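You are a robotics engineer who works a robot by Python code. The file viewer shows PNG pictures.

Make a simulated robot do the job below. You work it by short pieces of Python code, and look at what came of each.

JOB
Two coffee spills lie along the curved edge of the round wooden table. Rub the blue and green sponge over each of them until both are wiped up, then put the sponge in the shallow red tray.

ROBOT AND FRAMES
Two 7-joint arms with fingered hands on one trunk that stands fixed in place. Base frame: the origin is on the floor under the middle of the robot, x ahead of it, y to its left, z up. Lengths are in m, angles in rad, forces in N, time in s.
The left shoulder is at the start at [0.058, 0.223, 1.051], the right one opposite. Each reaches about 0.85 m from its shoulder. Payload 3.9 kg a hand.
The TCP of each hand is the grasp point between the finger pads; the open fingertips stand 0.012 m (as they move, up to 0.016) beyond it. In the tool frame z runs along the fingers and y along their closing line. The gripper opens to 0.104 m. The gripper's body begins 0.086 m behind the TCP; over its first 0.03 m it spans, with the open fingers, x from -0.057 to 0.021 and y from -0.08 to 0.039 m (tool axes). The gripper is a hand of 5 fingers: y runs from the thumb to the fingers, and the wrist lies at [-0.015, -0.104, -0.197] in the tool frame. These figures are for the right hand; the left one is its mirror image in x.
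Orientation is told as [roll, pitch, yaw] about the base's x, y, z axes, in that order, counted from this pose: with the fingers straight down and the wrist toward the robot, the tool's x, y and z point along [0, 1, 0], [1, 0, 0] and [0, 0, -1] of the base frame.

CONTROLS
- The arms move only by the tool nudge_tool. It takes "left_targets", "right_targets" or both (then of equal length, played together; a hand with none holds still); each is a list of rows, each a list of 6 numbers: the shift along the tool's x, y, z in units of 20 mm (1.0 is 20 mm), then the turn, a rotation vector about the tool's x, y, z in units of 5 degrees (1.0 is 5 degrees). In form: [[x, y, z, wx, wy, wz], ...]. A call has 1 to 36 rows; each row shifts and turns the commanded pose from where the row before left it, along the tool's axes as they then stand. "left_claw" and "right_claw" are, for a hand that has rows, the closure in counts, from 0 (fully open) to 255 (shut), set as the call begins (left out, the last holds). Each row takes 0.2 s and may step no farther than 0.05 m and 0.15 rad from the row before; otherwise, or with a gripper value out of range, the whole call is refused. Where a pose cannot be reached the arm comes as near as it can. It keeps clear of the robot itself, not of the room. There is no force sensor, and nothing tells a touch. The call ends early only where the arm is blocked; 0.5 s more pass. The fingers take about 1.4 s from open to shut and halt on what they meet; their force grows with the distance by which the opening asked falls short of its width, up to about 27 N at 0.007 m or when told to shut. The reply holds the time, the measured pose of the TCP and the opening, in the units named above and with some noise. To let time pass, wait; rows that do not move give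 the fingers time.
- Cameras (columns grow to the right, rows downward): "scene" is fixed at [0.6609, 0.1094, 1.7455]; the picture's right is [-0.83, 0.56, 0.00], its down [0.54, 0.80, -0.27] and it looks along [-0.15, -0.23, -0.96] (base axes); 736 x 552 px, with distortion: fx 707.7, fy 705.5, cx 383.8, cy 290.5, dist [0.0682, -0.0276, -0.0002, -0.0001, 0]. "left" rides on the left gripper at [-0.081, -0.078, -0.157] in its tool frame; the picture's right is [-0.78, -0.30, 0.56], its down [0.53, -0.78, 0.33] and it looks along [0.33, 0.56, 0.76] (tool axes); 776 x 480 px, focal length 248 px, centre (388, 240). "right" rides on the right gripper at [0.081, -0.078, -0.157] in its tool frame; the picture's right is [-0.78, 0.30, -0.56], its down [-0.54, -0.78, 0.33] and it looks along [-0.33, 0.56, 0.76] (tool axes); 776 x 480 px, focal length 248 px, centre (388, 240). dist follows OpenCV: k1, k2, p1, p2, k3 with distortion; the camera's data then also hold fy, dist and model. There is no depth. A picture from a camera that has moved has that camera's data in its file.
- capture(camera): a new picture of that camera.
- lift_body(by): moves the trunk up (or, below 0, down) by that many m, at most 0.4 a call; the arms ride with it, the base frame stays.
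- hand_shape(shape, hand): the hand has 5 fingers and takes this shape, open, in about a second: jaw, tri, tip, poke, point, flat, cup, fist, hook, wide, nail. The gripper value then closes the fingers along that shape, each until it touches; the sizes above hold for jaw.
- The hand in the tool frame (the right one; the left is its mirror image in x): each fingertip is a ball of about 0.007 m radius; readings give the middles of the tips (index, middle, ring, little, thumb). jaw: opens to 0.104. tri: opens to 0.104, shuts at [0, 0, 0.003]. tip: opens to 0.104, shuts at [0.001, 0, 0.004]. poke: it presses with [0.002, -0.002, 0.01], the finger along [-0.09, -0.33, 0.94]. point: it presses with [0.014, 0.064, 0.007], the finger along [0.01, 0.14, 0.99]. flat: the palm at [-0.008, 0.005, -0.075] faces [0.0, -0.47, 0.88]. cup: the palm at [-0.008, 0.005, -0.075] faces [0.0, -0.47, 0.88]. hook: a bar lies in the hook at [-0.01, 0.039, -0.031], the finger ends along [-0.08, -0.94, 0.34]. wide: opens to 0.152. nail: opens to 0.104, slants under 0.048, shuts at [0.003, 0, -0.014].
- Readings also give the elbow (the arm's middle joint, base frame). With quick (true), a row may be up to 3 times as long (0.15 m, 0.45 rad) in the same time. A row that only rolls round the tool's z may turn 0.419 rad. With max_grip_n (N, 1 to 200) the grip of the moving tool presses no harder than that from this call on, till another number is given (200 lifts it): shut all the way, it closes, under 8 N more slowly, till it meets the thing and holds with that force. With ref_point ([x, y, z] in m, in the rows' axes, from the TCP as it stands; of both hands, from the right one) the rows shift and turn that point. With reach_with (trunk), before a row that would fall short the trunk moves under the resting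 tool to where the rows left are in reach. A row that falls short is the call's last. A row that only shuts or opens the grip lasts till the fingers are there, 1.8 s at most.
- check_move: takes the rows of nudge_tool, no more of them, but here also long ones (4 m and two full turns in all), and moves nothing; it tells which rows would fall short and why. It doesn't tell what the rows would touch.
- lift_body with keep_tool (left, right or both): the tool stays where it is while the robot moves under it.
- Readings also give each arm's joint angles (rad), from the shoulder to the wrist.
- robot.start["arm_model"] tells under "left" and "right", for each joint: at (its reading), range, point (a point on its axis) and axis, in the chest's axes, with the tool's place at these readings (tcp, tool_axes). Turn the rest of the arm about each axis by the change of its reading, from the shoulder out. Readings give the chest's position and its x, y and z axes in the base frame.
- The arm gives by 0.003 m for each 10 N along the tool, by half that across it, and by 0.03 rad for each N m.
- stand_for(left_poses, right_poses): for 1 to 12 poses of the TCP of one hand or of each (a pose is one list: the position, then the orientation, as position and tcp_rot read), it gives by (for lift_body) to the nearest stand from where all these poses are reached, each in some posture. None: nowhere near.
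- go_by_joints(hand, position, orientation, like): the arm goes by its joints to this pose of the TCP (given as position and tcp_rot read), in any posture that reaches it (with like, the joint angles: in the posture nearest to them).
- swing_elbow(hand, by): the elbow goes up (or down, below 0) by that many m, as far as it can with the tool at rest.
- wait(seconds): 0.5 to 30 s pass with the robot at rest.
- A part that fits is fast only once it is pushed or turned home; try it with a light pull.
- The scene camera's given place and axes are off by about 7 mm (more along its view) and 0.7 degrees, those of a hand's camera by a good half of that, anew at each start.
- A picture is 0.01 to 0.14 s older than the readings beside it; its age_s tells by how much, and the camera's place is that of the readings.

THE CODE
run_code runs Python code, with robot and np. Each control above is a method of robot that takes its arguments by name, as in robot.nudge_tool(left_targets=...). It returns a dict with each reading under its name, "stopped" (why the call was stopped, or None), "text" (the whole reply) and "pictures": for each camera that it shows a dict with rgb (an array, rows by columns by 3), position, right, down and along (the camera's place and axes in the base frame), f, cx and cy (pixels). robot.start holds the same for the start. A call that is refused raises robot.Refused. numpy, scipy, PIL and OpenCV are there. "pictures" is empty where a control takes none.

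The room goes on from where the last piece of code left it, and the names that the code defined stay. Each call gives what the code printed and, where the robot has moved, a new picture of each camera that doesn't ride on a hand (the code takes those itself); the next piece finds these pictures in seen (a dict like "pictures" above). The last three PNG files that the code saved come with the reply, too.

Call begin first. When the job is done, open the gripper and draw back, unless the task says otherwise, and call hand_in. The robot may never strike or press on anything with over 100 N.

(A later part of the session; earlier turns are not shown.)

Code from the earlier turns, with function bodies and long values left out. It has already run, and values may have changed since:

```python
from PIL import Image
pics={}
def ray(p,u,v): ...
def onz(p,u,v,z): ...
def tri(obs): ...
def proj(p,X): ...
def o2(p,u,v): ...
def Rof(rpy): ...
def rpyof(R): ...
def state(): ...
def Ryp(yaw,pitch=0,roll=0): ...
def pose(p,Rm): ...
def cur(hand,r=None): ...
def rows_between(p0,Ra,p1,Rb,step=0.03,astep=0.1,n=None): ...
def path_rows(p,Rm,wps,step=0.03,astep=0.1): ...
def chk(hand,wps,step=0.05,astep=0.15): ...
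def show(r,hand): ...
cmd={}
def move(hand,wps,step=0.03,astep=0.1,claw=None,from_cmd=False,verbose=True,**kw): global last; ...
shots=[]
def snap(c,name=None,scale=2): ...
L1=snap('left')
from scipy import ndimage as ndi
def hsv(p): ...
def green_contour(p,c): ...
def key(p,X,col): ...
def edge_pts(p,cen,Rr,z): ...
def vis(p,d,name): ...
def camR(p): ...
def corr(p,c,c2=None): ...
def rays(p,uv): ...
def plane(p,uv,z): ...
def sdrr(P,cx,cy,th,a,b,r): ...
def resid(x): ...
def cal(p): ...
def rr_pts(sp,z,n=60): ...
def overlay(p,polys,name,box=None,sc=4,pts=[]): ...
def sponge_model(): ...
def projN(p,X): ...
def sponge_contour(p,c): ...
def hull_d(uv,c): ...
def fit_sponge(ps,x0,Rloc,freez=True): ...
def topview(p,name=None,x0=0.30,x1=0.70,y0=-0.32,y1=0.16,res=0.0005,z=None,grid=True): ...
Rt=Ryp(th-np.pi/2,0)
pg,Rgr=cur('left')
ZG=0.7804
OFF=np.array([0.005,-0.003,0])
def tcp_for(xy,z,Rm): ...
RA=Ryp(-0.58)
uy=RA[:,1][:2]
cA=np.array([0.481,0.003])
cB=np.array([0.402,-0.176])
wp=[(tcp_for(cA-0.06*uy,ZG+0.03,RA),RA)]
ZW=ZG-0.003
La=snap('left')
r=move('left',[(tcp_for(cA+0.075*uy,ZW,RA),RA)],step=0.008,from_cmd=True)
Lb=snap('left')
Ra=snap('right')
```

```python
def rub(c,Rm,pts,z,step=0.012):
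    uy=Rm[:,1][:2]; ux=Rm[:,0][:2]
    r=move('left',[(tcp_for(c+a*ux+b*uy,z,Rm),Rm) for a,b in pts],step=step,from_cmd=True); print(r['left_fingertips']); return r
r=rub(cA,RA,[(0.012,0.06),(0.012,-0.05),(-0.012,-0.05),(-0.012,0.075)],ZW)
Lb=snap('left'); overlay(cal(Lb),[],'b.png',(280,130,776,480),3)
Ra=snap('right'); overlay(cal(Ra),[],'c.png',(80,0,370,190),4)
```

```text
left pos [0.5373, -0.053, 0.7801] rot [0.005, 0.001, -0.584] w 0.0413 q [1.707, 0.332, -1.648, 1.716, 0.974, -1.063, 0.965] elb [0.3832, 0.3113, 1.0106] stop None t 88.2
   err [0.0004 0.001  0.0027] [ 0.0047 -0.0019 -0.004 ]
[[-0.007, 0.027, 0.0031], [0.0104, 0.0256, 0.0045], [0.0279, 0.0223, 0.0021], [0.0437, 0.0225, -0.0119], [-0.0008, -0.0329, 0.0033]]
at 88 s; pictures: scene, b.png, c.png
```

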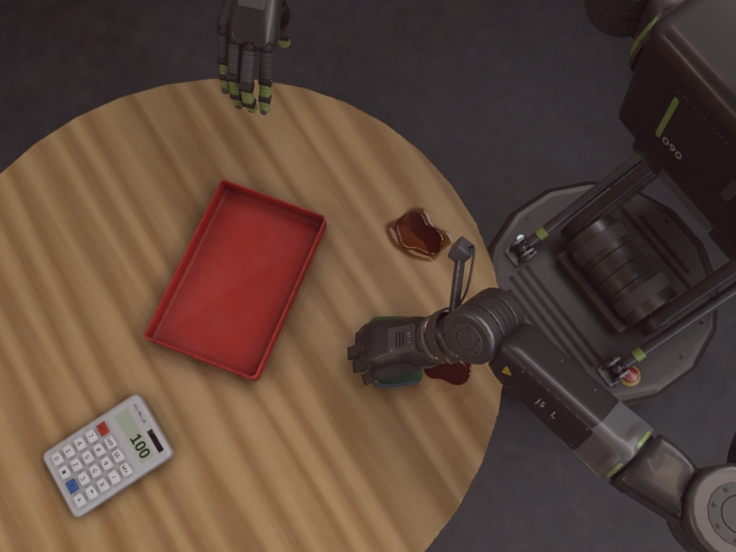

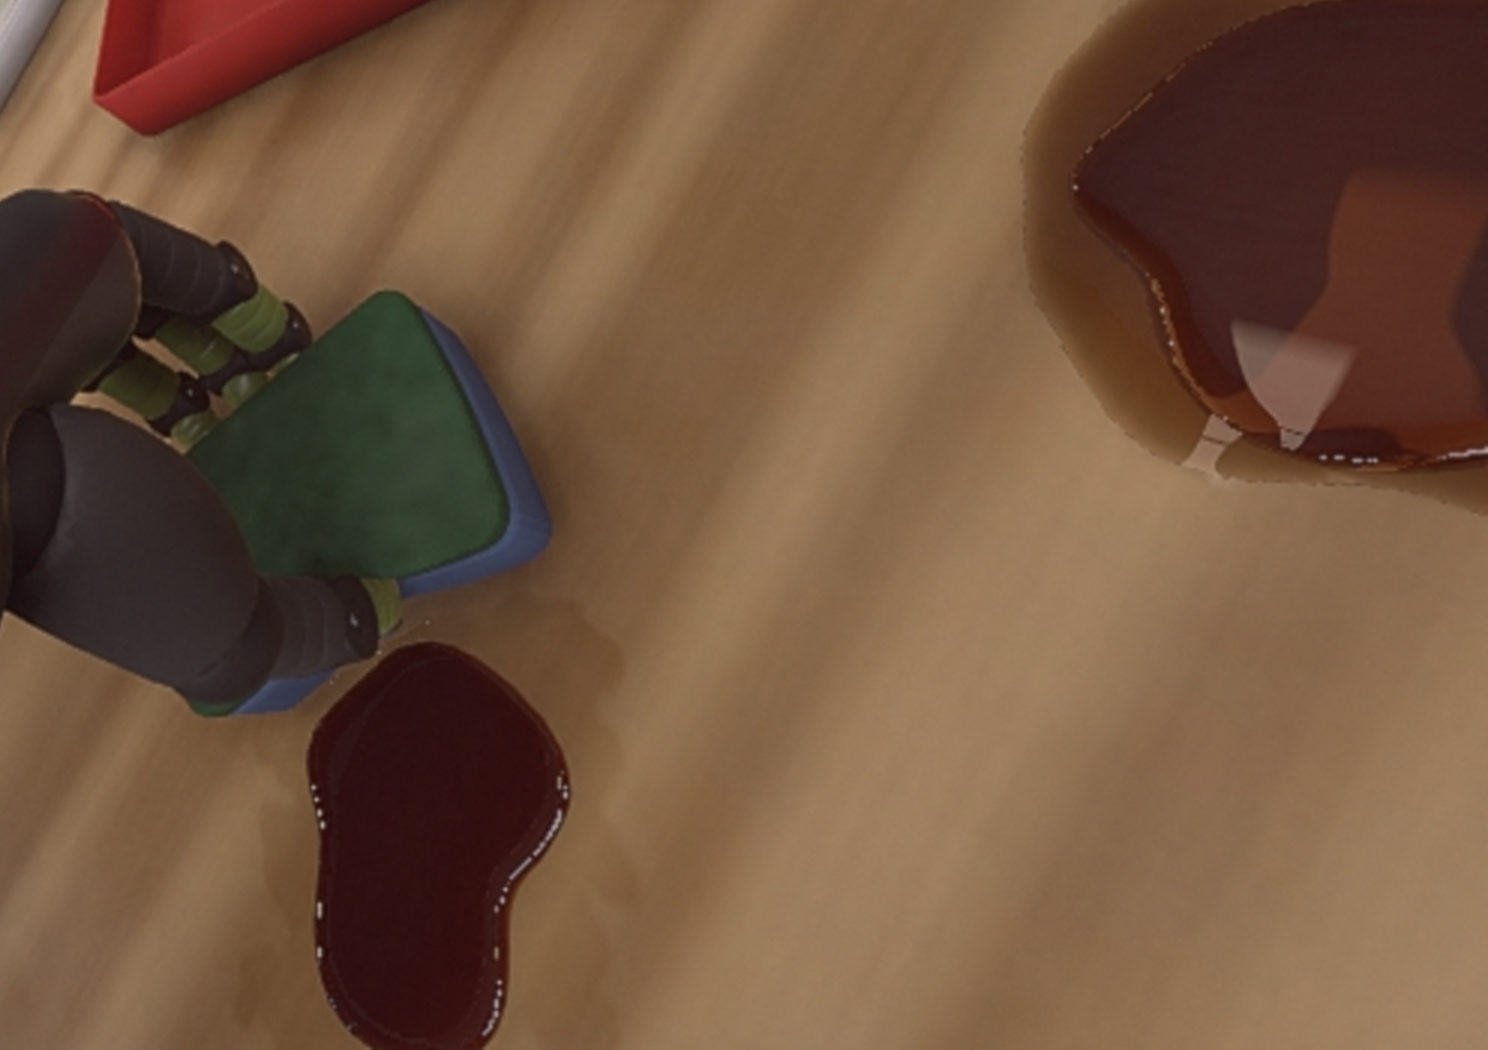

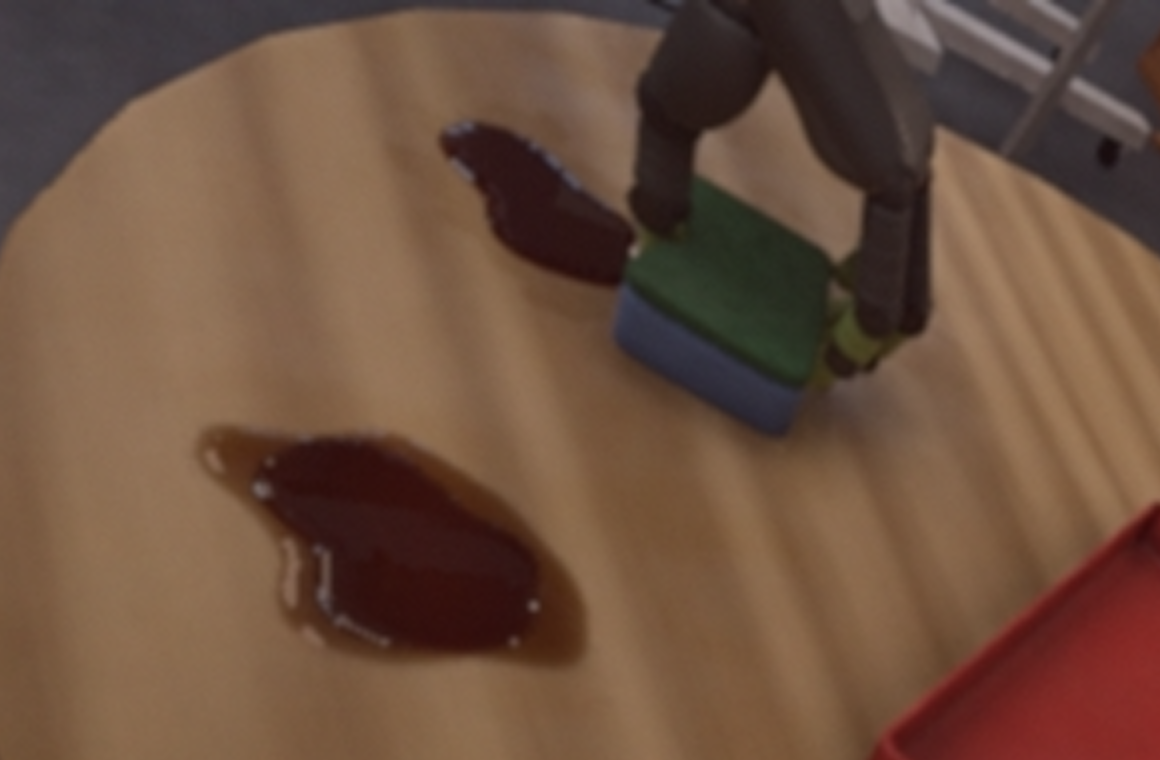

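```python
p0,_=cmd['left']
for dz in [0.004,0.008,0.004,0.002,0,-0.0015,-0.003,-0.0045]:
    r=move('left',[([p0[0],p0[1],ZW+dz],RA)],step=0.01,from_cmd=True,verbose=False)
    print(round(ZW+dz,4),r['left_position'],r['left_tcp_rot'],r['left_width'],r['left_fingertips'],r['chest position'])
Lb=snap('left'); overlay(cal(Lb),[],'b.png',(280,170,520,410),4)
Ra=snap('right'); overlay(cal(Ra),[],'c.png',(180,10,350,140),6)
```

```text
0.7814 [0.5369, -0.0537, 0.7823] [0.003, -0.002, -0.583] 0.0411 [[-0.007, 0.027, 0.0031], [0.0104, 0.0256, 0.0045], [0.0279, 0.0223, 0.0021], [0.0437, 0.0225, -0.0119], [-0.0008, -0.0329, 0.0033]] [0.0291, -0.0027, 1.0351]
0.7854 [0.5367, -0.0532, 0.7876] [0.003, -0.002, -0.583] 0.0411 [[-0.007, 0.027, 0.0031], [0.0104, 0.0256, 0.0045], [0.0279, 0.0223, 0.0021], [0.0437, 0.0225, -0.0119], [-0.0008, -0.0329, 0.0033]] [0.029, -0.0027, 1.0351]
0.7814 [0.5373, -0.053, 0.7822] [0.003, -0.002, -0.583] 0.0411 [[-0.007, 0.027, 0.0031], [0.0104, 0.0256, 0.0045], [0.0279, 0.0223, 0.0021], [0.0437, 0.0225, -0.0119], [-0.0008, -0.0329, 0.0033]] [0.0291, -0.0026, 1.0351]
0.7794 [0.5363, -0.0539, 0.7815] [0.004, -0.002, -0.584] 0.0411 [[-0.007, 0.027, 0.0031], [0.0104, 0.0256, 0.0045], [0.0279, 0.0223, 0.0021], [0.0437, 0.0225, -0.0119], [-0.0008, -0.0329, 0.0033]] [0.029, -0.0027, 1.0351]
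0.7774 [0.5357, -0.0532, 0.7793] [0.001, -0.003, -0.584] 0.0411 [[-0.007, 0.027, 0.0031], [0.0104, 0.0256, 0.0045], [0.0279, 0.0223, 0.0021], [0.0437, 0.0225, -0.0119], [-0.0008, -0.0329, 0.0033]] [0.0289, -0.0027, 1.0351]
0.7759 [0.5363, -0.0532, 0.7774] [0.001, -0.003, -0.584] 0.0415 [[-0.007, 0.027, 0.0031], [0.0104, 0.0256, 0.0045], [0.0279, 0.0223, 0.0021], [0.0437, 0.0225, -0.0119], [-0.0008, -0.0329, 0.0033]] [0.0288, -0.0026, 1.0352]
0.7744 [0.5371, -0.0536, 0.7776] [0.001, -0.003, -0.584] 0.0415 [[-0.007, 0.027, 0.0031], [0.0104, 0.0256, 0.0045], [0.0279, 0.0223, 0.0021], [0.0437, 0.0225, -0.0119], [-0.0008, -0.0329, 0.0033]] [0.0288, -0.0026, 1.0352]
0.7729 [0.5372, -0.0539, 0.7766] [0.005, -0.003, -0.585] 0.0415 [[-0.007, 0.027, 0.0031], [0.0104, 0.0256, 0.0045], [0.0279, 0.0223, 0.0021], [0.0437, 0.0225, -0.0119], [-0.0008, -0.0329, 0.0033]] [0.0286, -0.0026, 1.0352]
at 92 s; pictures: scene, b.png, c.png
```

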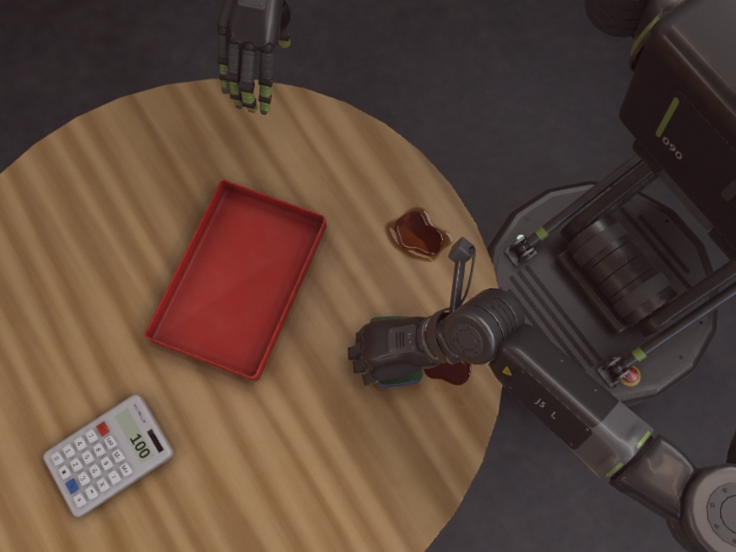

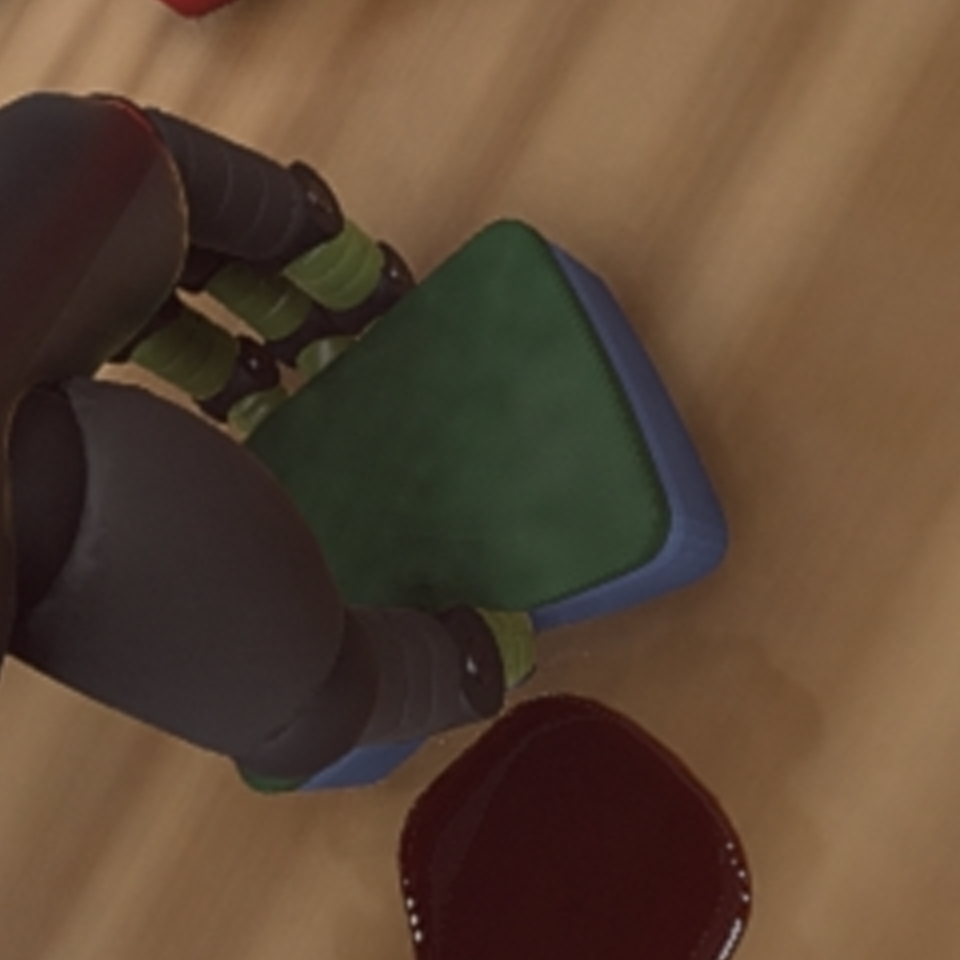

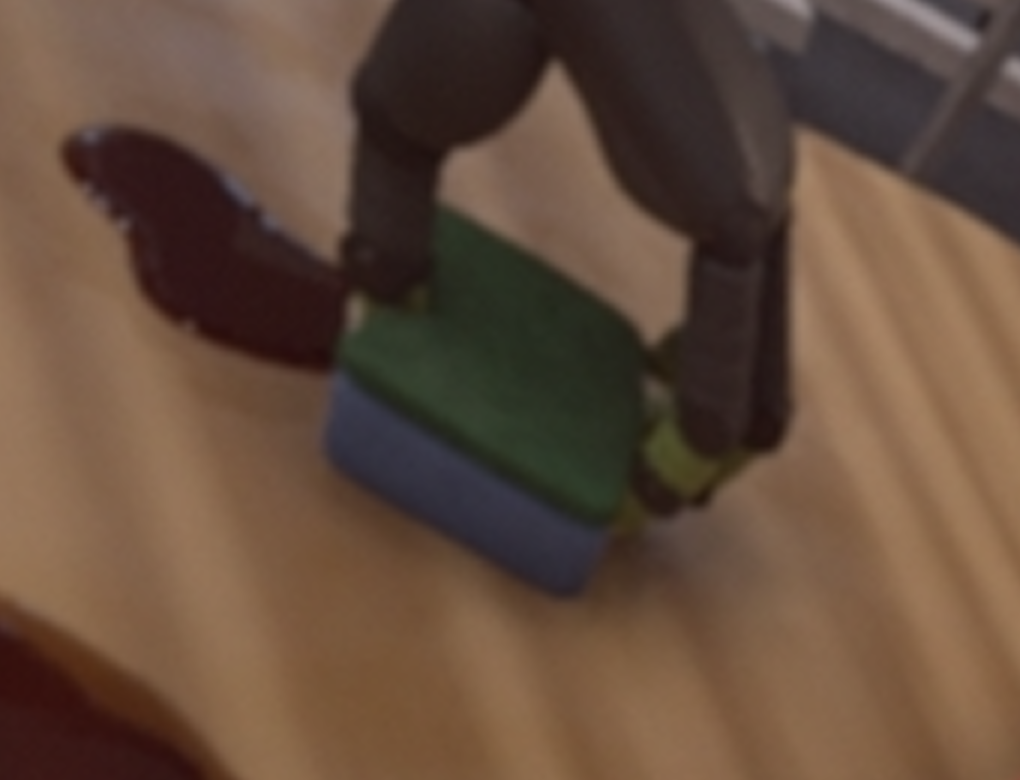

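```python
ZW=0.773
r=rub(cA,RA,[(0.0,0.06),(0.0,-0.045),(0.0,0.075)],ZW)
Lb=snap('left'); overlay(cal(Lb),[],'b.png',(280,130,776,480),3)
Ra=snap('right'); overlay(cal(Ra),[],'c.png',(80,0,370,190),4)
```

```text
left pos [0.5433, -0.0437, 0.7761] rot [0.004, 0.002, -0.582] w 0.0415 q [1.695, 0.356, -1.648, 1.705, 0.979, -1.045, 0.934] elb [0.3775, 0.3169, 1.0031] stop None t 96.9
   err [-0.0002  0.0002  0.0031] [ 0.0044 -0.0005 -0.002 ]
[[-0.007, 0.027, 0.0031], [0.0104, 0.0256, 0.0045], [0.0285, 0.022, 0.0005], [0.0437, 0.0225, -0.0119], [-0.0022, -0.034, 0.0034]]
at 97 s; pictures: scene, b.png, c.png
```

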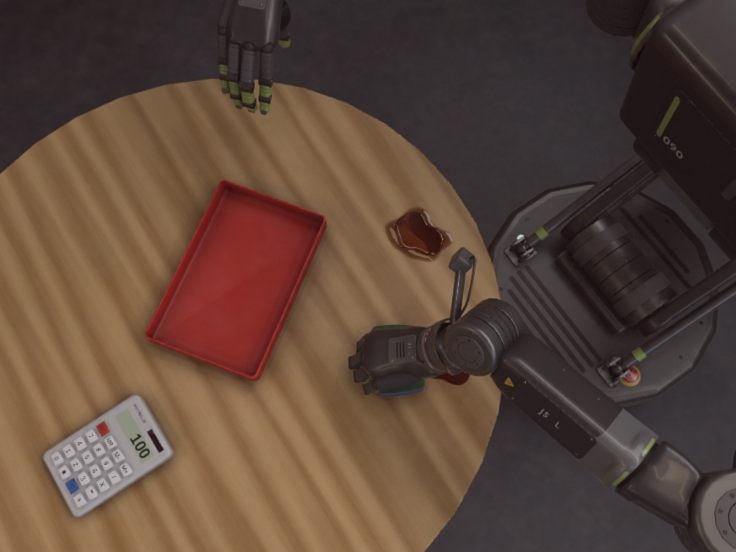

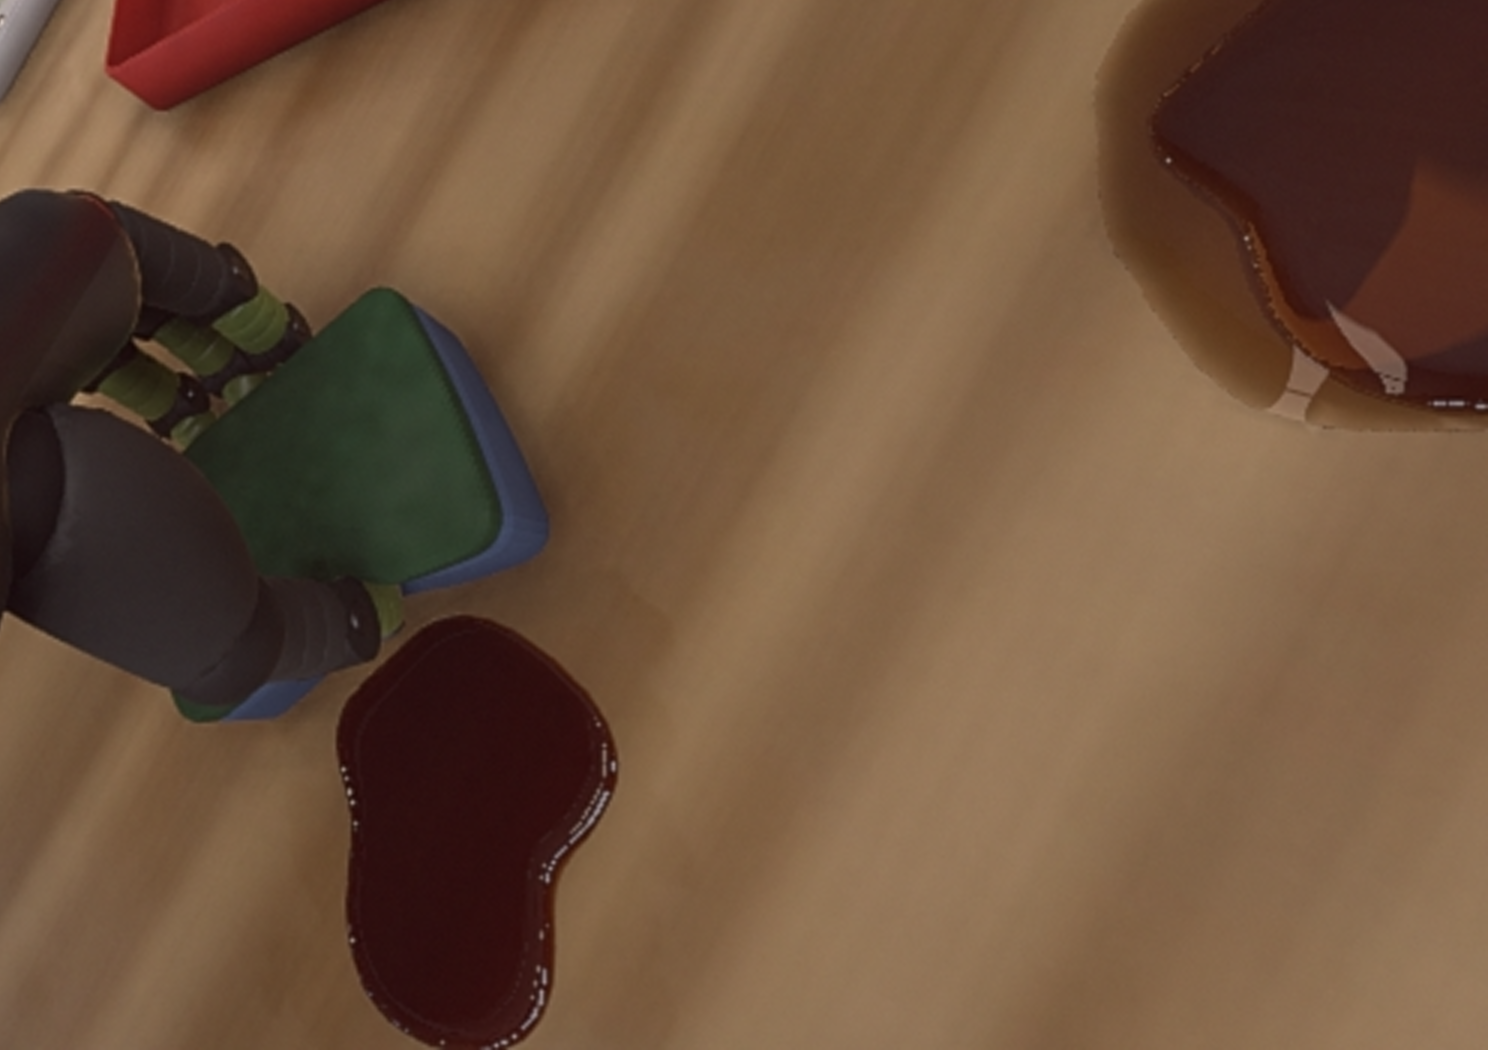

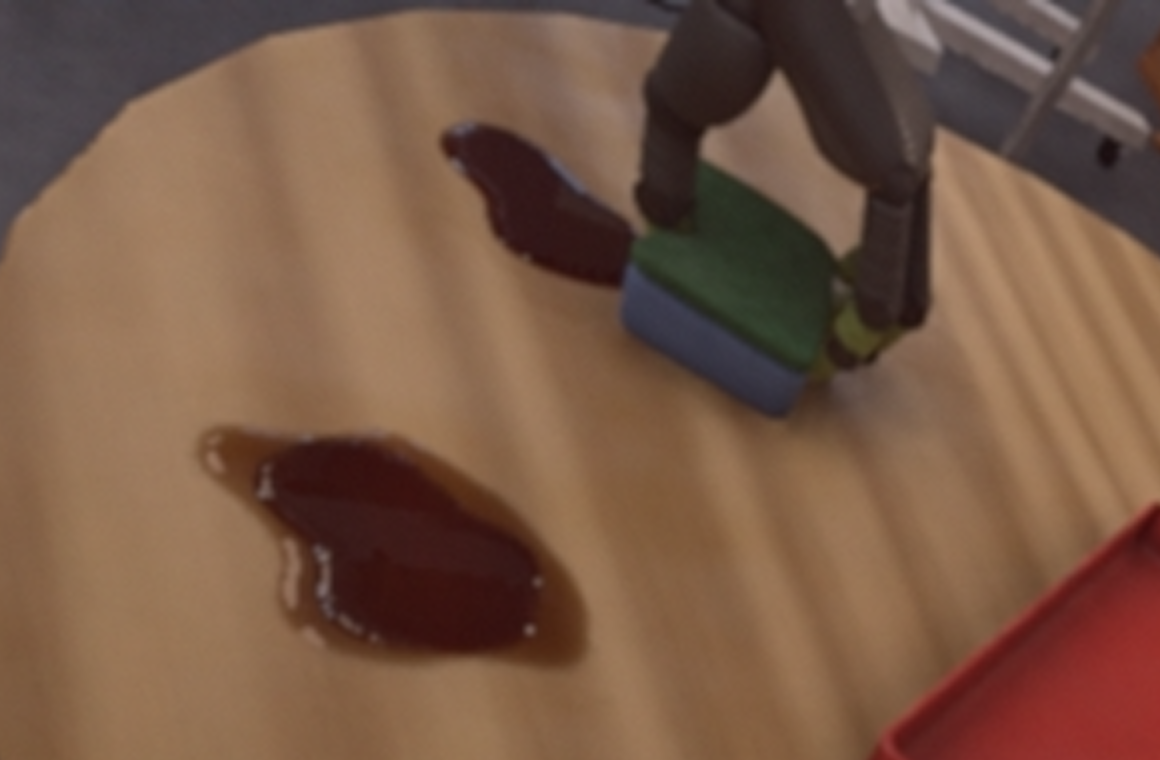

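```python
def core(p,c=cA,h=0.07):
    im=topview(cal(p),None,c[0]-h,c[0]+h,c[1]-h,c[1]+h,0.0004,z=0.763)
    a=im.astype(float); m=(a[...,1]<45)&(a[...,0]>1.7*a[...,1])
    m=ndi.binary_fill_holes(ndi.binary_closing(m,iterations=3))
    return im,m.sum()*0.04**2,(np.median(a[m],0) if m.any() else None)
ims=[]
for i,p in enumerate(shots):
    if i<len(shots)-10: continue
    im,ar,col=core(p); print(i,p['cam'],p['position'],round(ar,2),col); ims.append(im)
print(core(pics['left'])[1:],core(L1)[1:]); ims+= [core(pics['left'])[0],core(L1)[0]]
Image.fromarray(np.vstack([np.hstack(ims[i:i+4]) for i in (0,4,8)])).save('a.png')
```

```text
29 right [ 0.3402 -0.4476  1.0548] 35.02 [46. 24. 23.]
30 left [ 0.3263 -0.0011  0.9358] 13.49 [46. 18. 17.]
31 left [ 0.432  -0.0703  0.9367] 37.4 [47. 15. 15.]
32 right [ 0.3401 -0.4478  1.0548] 27.17 [48. 23. 24.]
33 left [ 0.4266 -0.0777  0.9369] 36.71 [48. 16. 16.]
34 right [ 0.3401 -0.4477  1.0548] 26.98 [45. 21. 21.]
35 left [ 0.4254 -0.0783  0.934 ] 36.78 [48. 16. 16.]
36 right [ 0.3404 -0.4491  1.0549] 27.1 [47. 22. 22.]
37 left [ 0.4338 -0.0681  0.9327] 36.86 [45. 14. 14.]
38 right [ 0.3405 -0.4491  1.0549] 26.55 [50. 24. 24.]
(np.float64(39.944), array([56., 23., 19.])) (np.float64(39.0208), array([58., 23., 19.]))
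at 97 s; pictures: a.png
```

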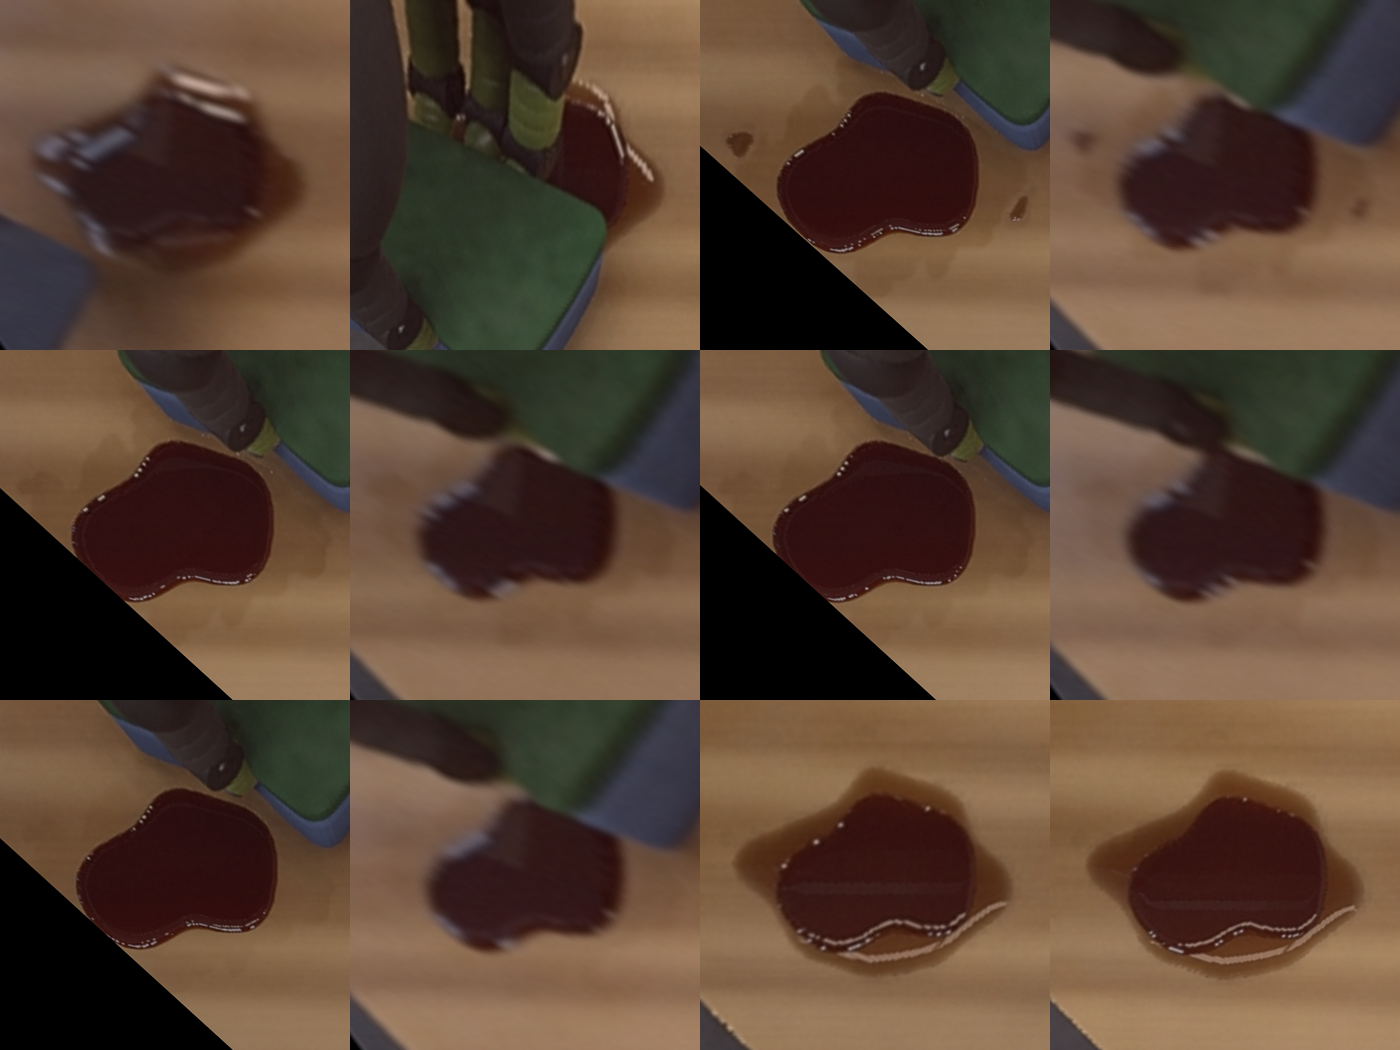

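```python
circ_pts=[(0.016*np.cos(a),0.022*np.sin(a)) for a in np.arange(0,8*2*np.pi,np.pi/4)]
r=rub(cA,RA,[(0,0.02)]+circ_pts,ZW,step=0.018)
r=rub(cA,RA,[(0,0.075)],ZW)
Lb=snap('left'); overlay(cal(Lb),[],'b.png',(280,130,776,480),3); print(core(Lb)[1:])
Ra=snap('right'); overlay(cal(Ra),[],'c.png',(80,0,370,190),4)
```

```text
left pos [0.473, 0.0159, 0.7751] rot [0.001, -0.001, -0.585] w 0.0409 q [1.721, 0.578, -1.703, 2.068, 0.888, -1.091, 1.091] elb [0.3495, 0.3847, 1.0119] stop None t 111.6
   err [-0.001   0.0007  0.0021] [ 0.0003 -0.0014 -0.005 ]
[[-0.0067, 0.0276, 0.0043], [0.0112, 0.0264, 0.0038], [0.0284, 0.022, -0.0004], [0.0437, 0.0225, -0.0119], [-0.0023, -0.0321, 0.0028]]
left pos [0.5423, -0.0437, 0.7752] rot [0.002, 0.002, -0.582] w 0.0415 q [1.731, 0.353, -1.686, 1.71, 0.995, -1.021, 0.958] elb [0.3823, 0.3187, 1.0121] stop None t 113.5
   err [-0.0012  0.0002  0.0022] [ 0.0028  0.0006 -0.002 ]
[[-0.0061, 0.0272, 0.0038], [0.0112, 0.0264, 0.0038], [0.0284, 0.022, -0.0004], [0.0437, 0.0225, -0.0119], [-0.0011, -0.0345, 0.0029]]
(np.float64(36.904), array([46., 15., 15.]))
at 114 s; pictures: scene, b.png, c.png
```

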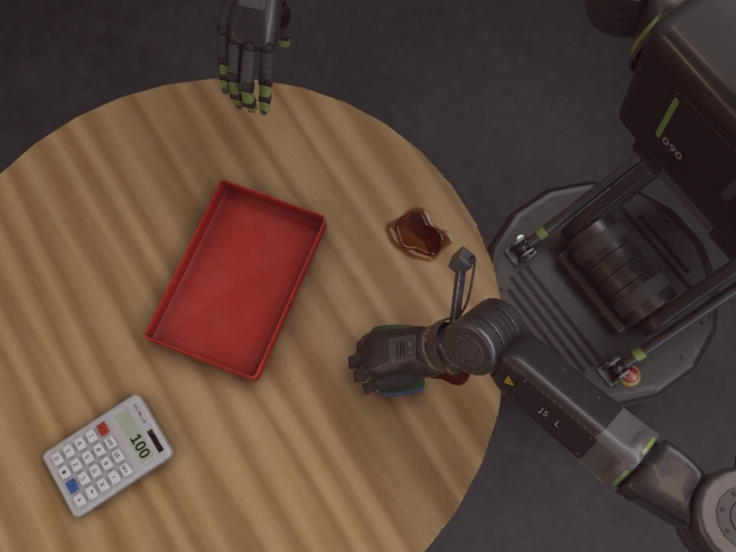

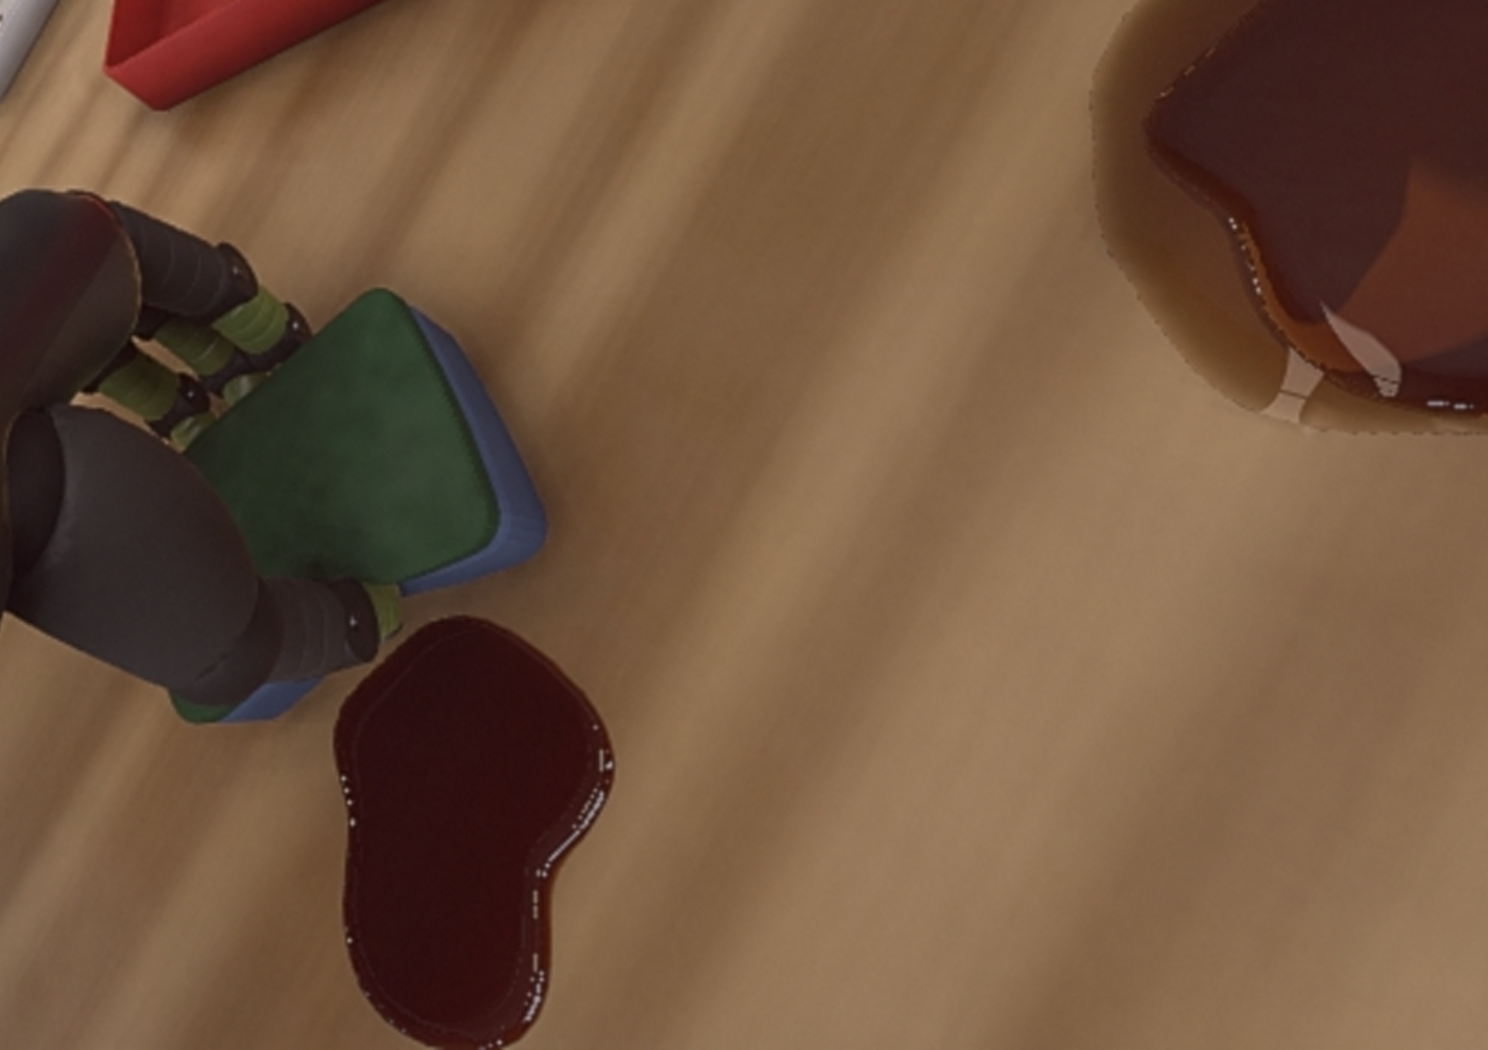

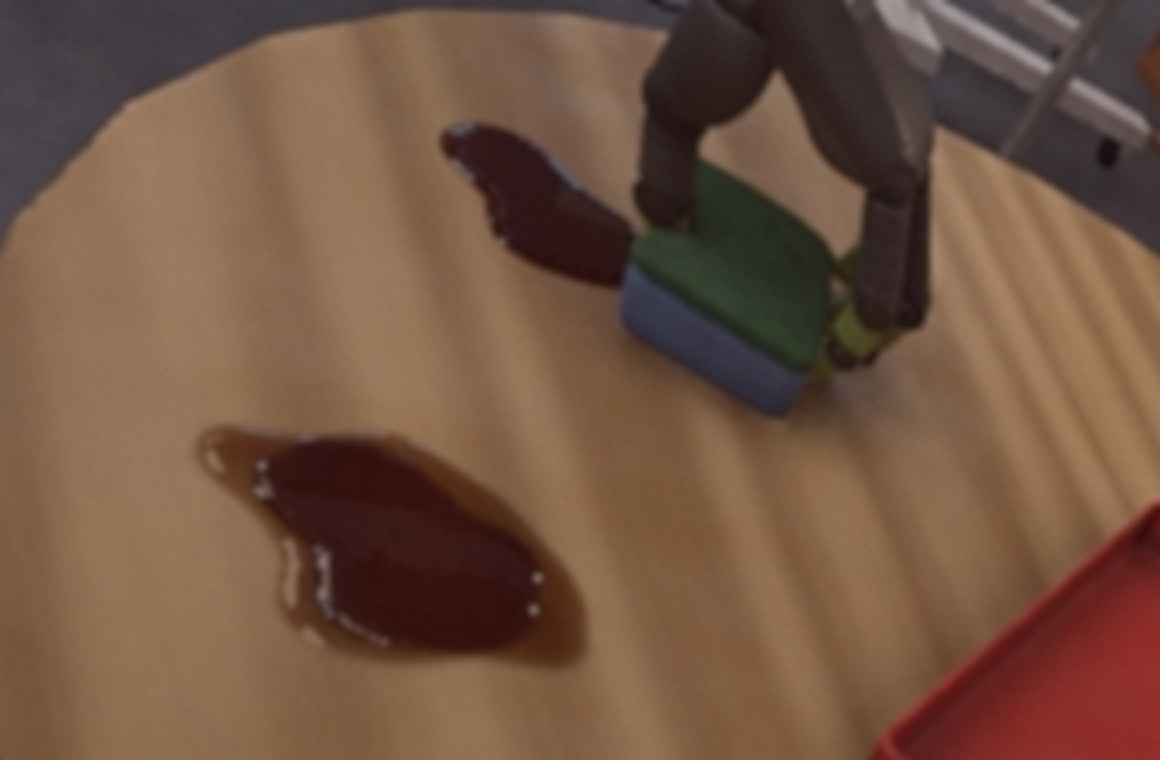

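```python
p0,_=cmd['left']
for z in [0.790,0.786,0.782,0.779,0.776,0.773,0.771,0.769,0.767,0.773]:
    r=move('left',[([p0[0],p0[1],z],RA)],step=0.01,from_cmd=True,verbose=False)
    r=robot.wait(seconds=0.5); last=r
    print(round(z,4),round((r['left_position'][2]-z)*1000,1),r['left_position'],r['left_tcp_rot'],r['left_width'],[t[2] for t in r['left_fingertips']],r['chest position'])
    if z==0.767:
        Lb=snap('left'); overlay(cal(Lb),[],'b.png',(280,170,520,410),4)
        Ra=snap('right'); overlay(cal(Ra),[],'c.png',(180,10,350,140),6)
    if r['left_position'][2]-z>0.0085: break
```

```text
0.79 0.8 [0.5425, -0.0431, 0.7908] [0.003, -0.002, -0.584] 0.0414 [0.0038, 0.0038, -0.0004, -0.0119, 0.0029] [0.0294, -0.0023, 1.0348]
0.786 1.7 [0.5439, -0.0437, 0.7877] [0.003, -0.002, -0.584] 0.0414 [0.0038, 0.0038, -0.0004, -0.0119, 0.0029] [0.0294, -0.0023, 1.0348]
0.782 2.0 [0.5432, -0.0429, 0.784] [0.003, -0.002, -0.584] 0.0414 [0.0038, 0.0038, -0.0004, -0.0119, 0.0029] [0.0294, -0.0023, 1.0348]
0.779 0.7 [0.542, -0.043, 0.7797] [0.003, -0.002, -0.584] 0.0414 [0.0038, 0.0038, -0.0004, -0.0119, 0.0037] [0.0293, -0.0023, 1.0348]
0.776 1.5 [0.5437, -0.0436, 0.7775] [0.003, -0.002, -0.584] 0.0414 [0.0038, 0.0038, -0.0004, -0.0119, 0.0029] [0.0291, -0.0022, 1.0348]
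0.773 3.2 [0.5424, -0.0432, 0.7762] [0.003, -0.002, -0.584] 0.0414 [0.0038, 0.0038, -0.0004, -0.0119, 0.0029] [0.0289, -0.0022, 1.0348]
0.771 3.7 [0.5425, -0.0433, 0.7747] [0.004, -0.004, -0.584] 0.0414 [0.0038, 0.0038, -0.0004, -0.0119, 0.0029] [0.0282, -0.0011, 1.0344]
0.769 5.3 [0.5421, -0.0436, 0.7743] [0.004, -0.004, -0.584] 0.0415 [0.0038, 0.0038, -0.0004, -0.0119, 0.0029] [0.0278, -0.0011, 1.0344]
0.767 7.5 [0.5435, -0.043, 0.7745] [0.004, -0.006, -0.584] 0.0419 [0.0038, 0.0038, -0.0004, -0.0119, 0.0029] [0.0276, -0.001, 1.0345]
0.773 3.0 [0.542, -0.0435, 0.776] [0.003, -0.003, -0.582] 0.0418 [0.0038, 0.0038, -0.0004, -0.0119, 0.0029] [0.0284, -0.0011, 1.0344]
at 124 s; pictures: scene, b.png, c.png
```

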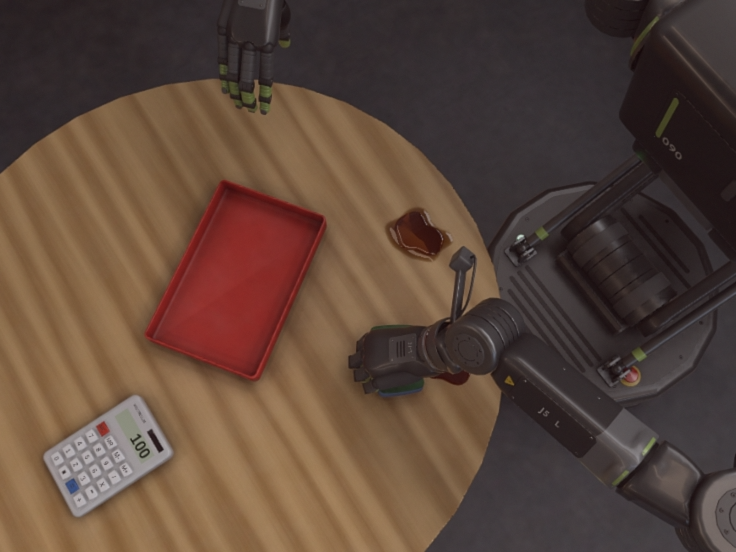

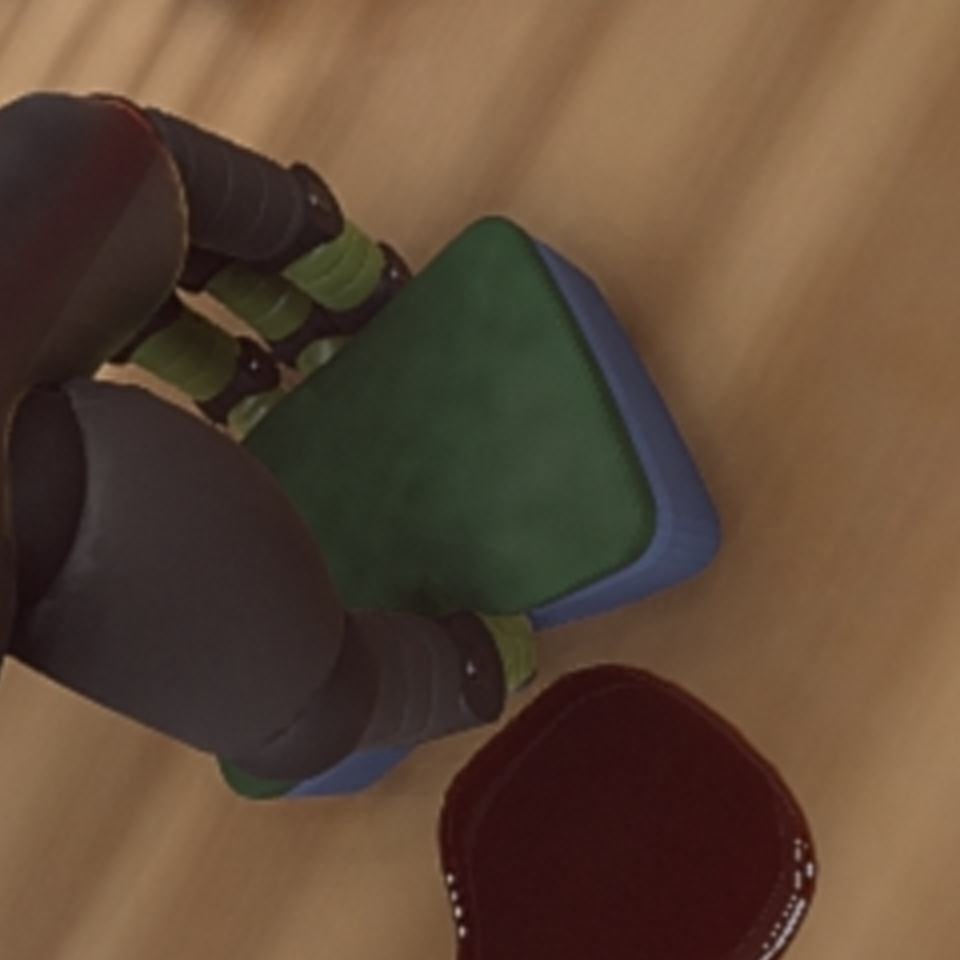

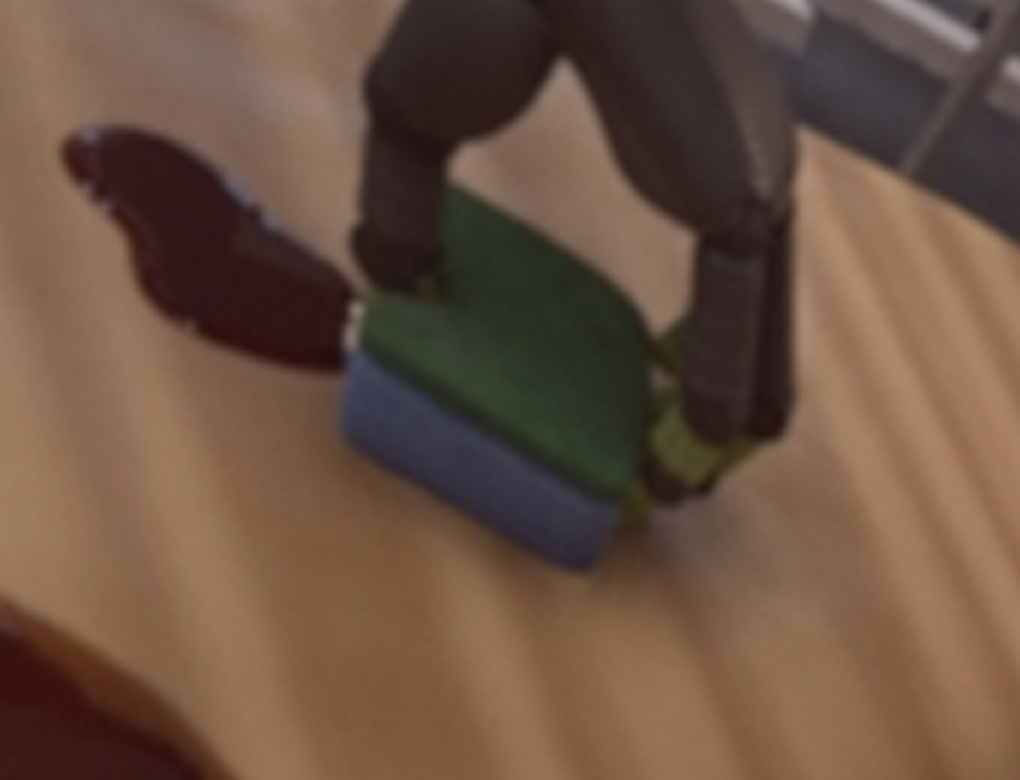

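```python
r=rub(cA,RA,[(0,0.025)],0.776)
for cl in [120,100,85]:
    r=robot.nudge_tool(left_targets=[[0]*6]*3,left_claw=cl,max_grip_n=4); last=r; print(cl,r['left_width'],r['left_position'],r['left_fingertips'])
La=snap('left'); overlay(cal(La),[],'a.png',(280,170,560,480),3)
r=robot.wait(seconds=10); last=r; print(r['left_width'],r['left_fingertips'])
Lb=snap('left'); overlay(cal(Lb),[],'b.png',(280,170,560,480),3)
Ra=snap('right'); overlay(cal(Ra),[],'c.png',(150,0,320,130),6)
```

```text
left pos [0.5014, -0.0157, 0.7785] rot [0.003, -0.003, -0.582] w 0.041 q [1.724, 0.464, -1.688, 1.918, 0.925, -1.077, 1.052] elb [0.3656, 0.3484, 1.0126] stop None t 125.5
   err [-0.0003  0.0008  0.0025] [ 0.0009 -0.0042 -0.002 ]
[[-0.006, 0.0282, 0.0043], [0.0105, 0.0273, 0.0054], [0.0284, 0.022, -0.0004], [0.0437, 0.0225, -0.0119], [-0.0012, -0.0316, 0.0033]]
120 0.0556 [0.4997, -0.015, 0.7767] [[-0.0065, 0.0355, 0.0043], [0.0108, 0.0349, 0.0034], [0.0268, 0.0332, -0.0008], [0.0426, 0.0325, -0.0118], [-0.0008, -0.036, 0.0026]]
100 0.0642 [0.5015, -0.0162, 0.7771] [[-0.0068, 0.0391, 0.004], [0.0112, 0.0386, 0.0044], [0.0265, 0.0393, 0.0003], [0.0426, 0.0405, -0.0119], [0.0, -0.0399, 0.003]]
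85 0.0692 [0.5015, -0.0163, 0.7772] [[-0.0059, 0.0418, 0.0039], [0.0101, 0.042, 0.0042], [0.0275, 0.0416, -0.0003], [0.0426, 0.0442, -0.0124], [-0.0002, -0.0432, 0.0025]]
0.0692 [[-0.0059, 0.0418, 0.0039], [0.0101, 0.042, 0.0042], [0.0275, 0.0416, -0.0003], [0.0426, 0.0442, -0.0124], [-0.0002, -0.0432, 0.0025]]
at 139 s; pictures: scene, a.png, b.png, c.png
```

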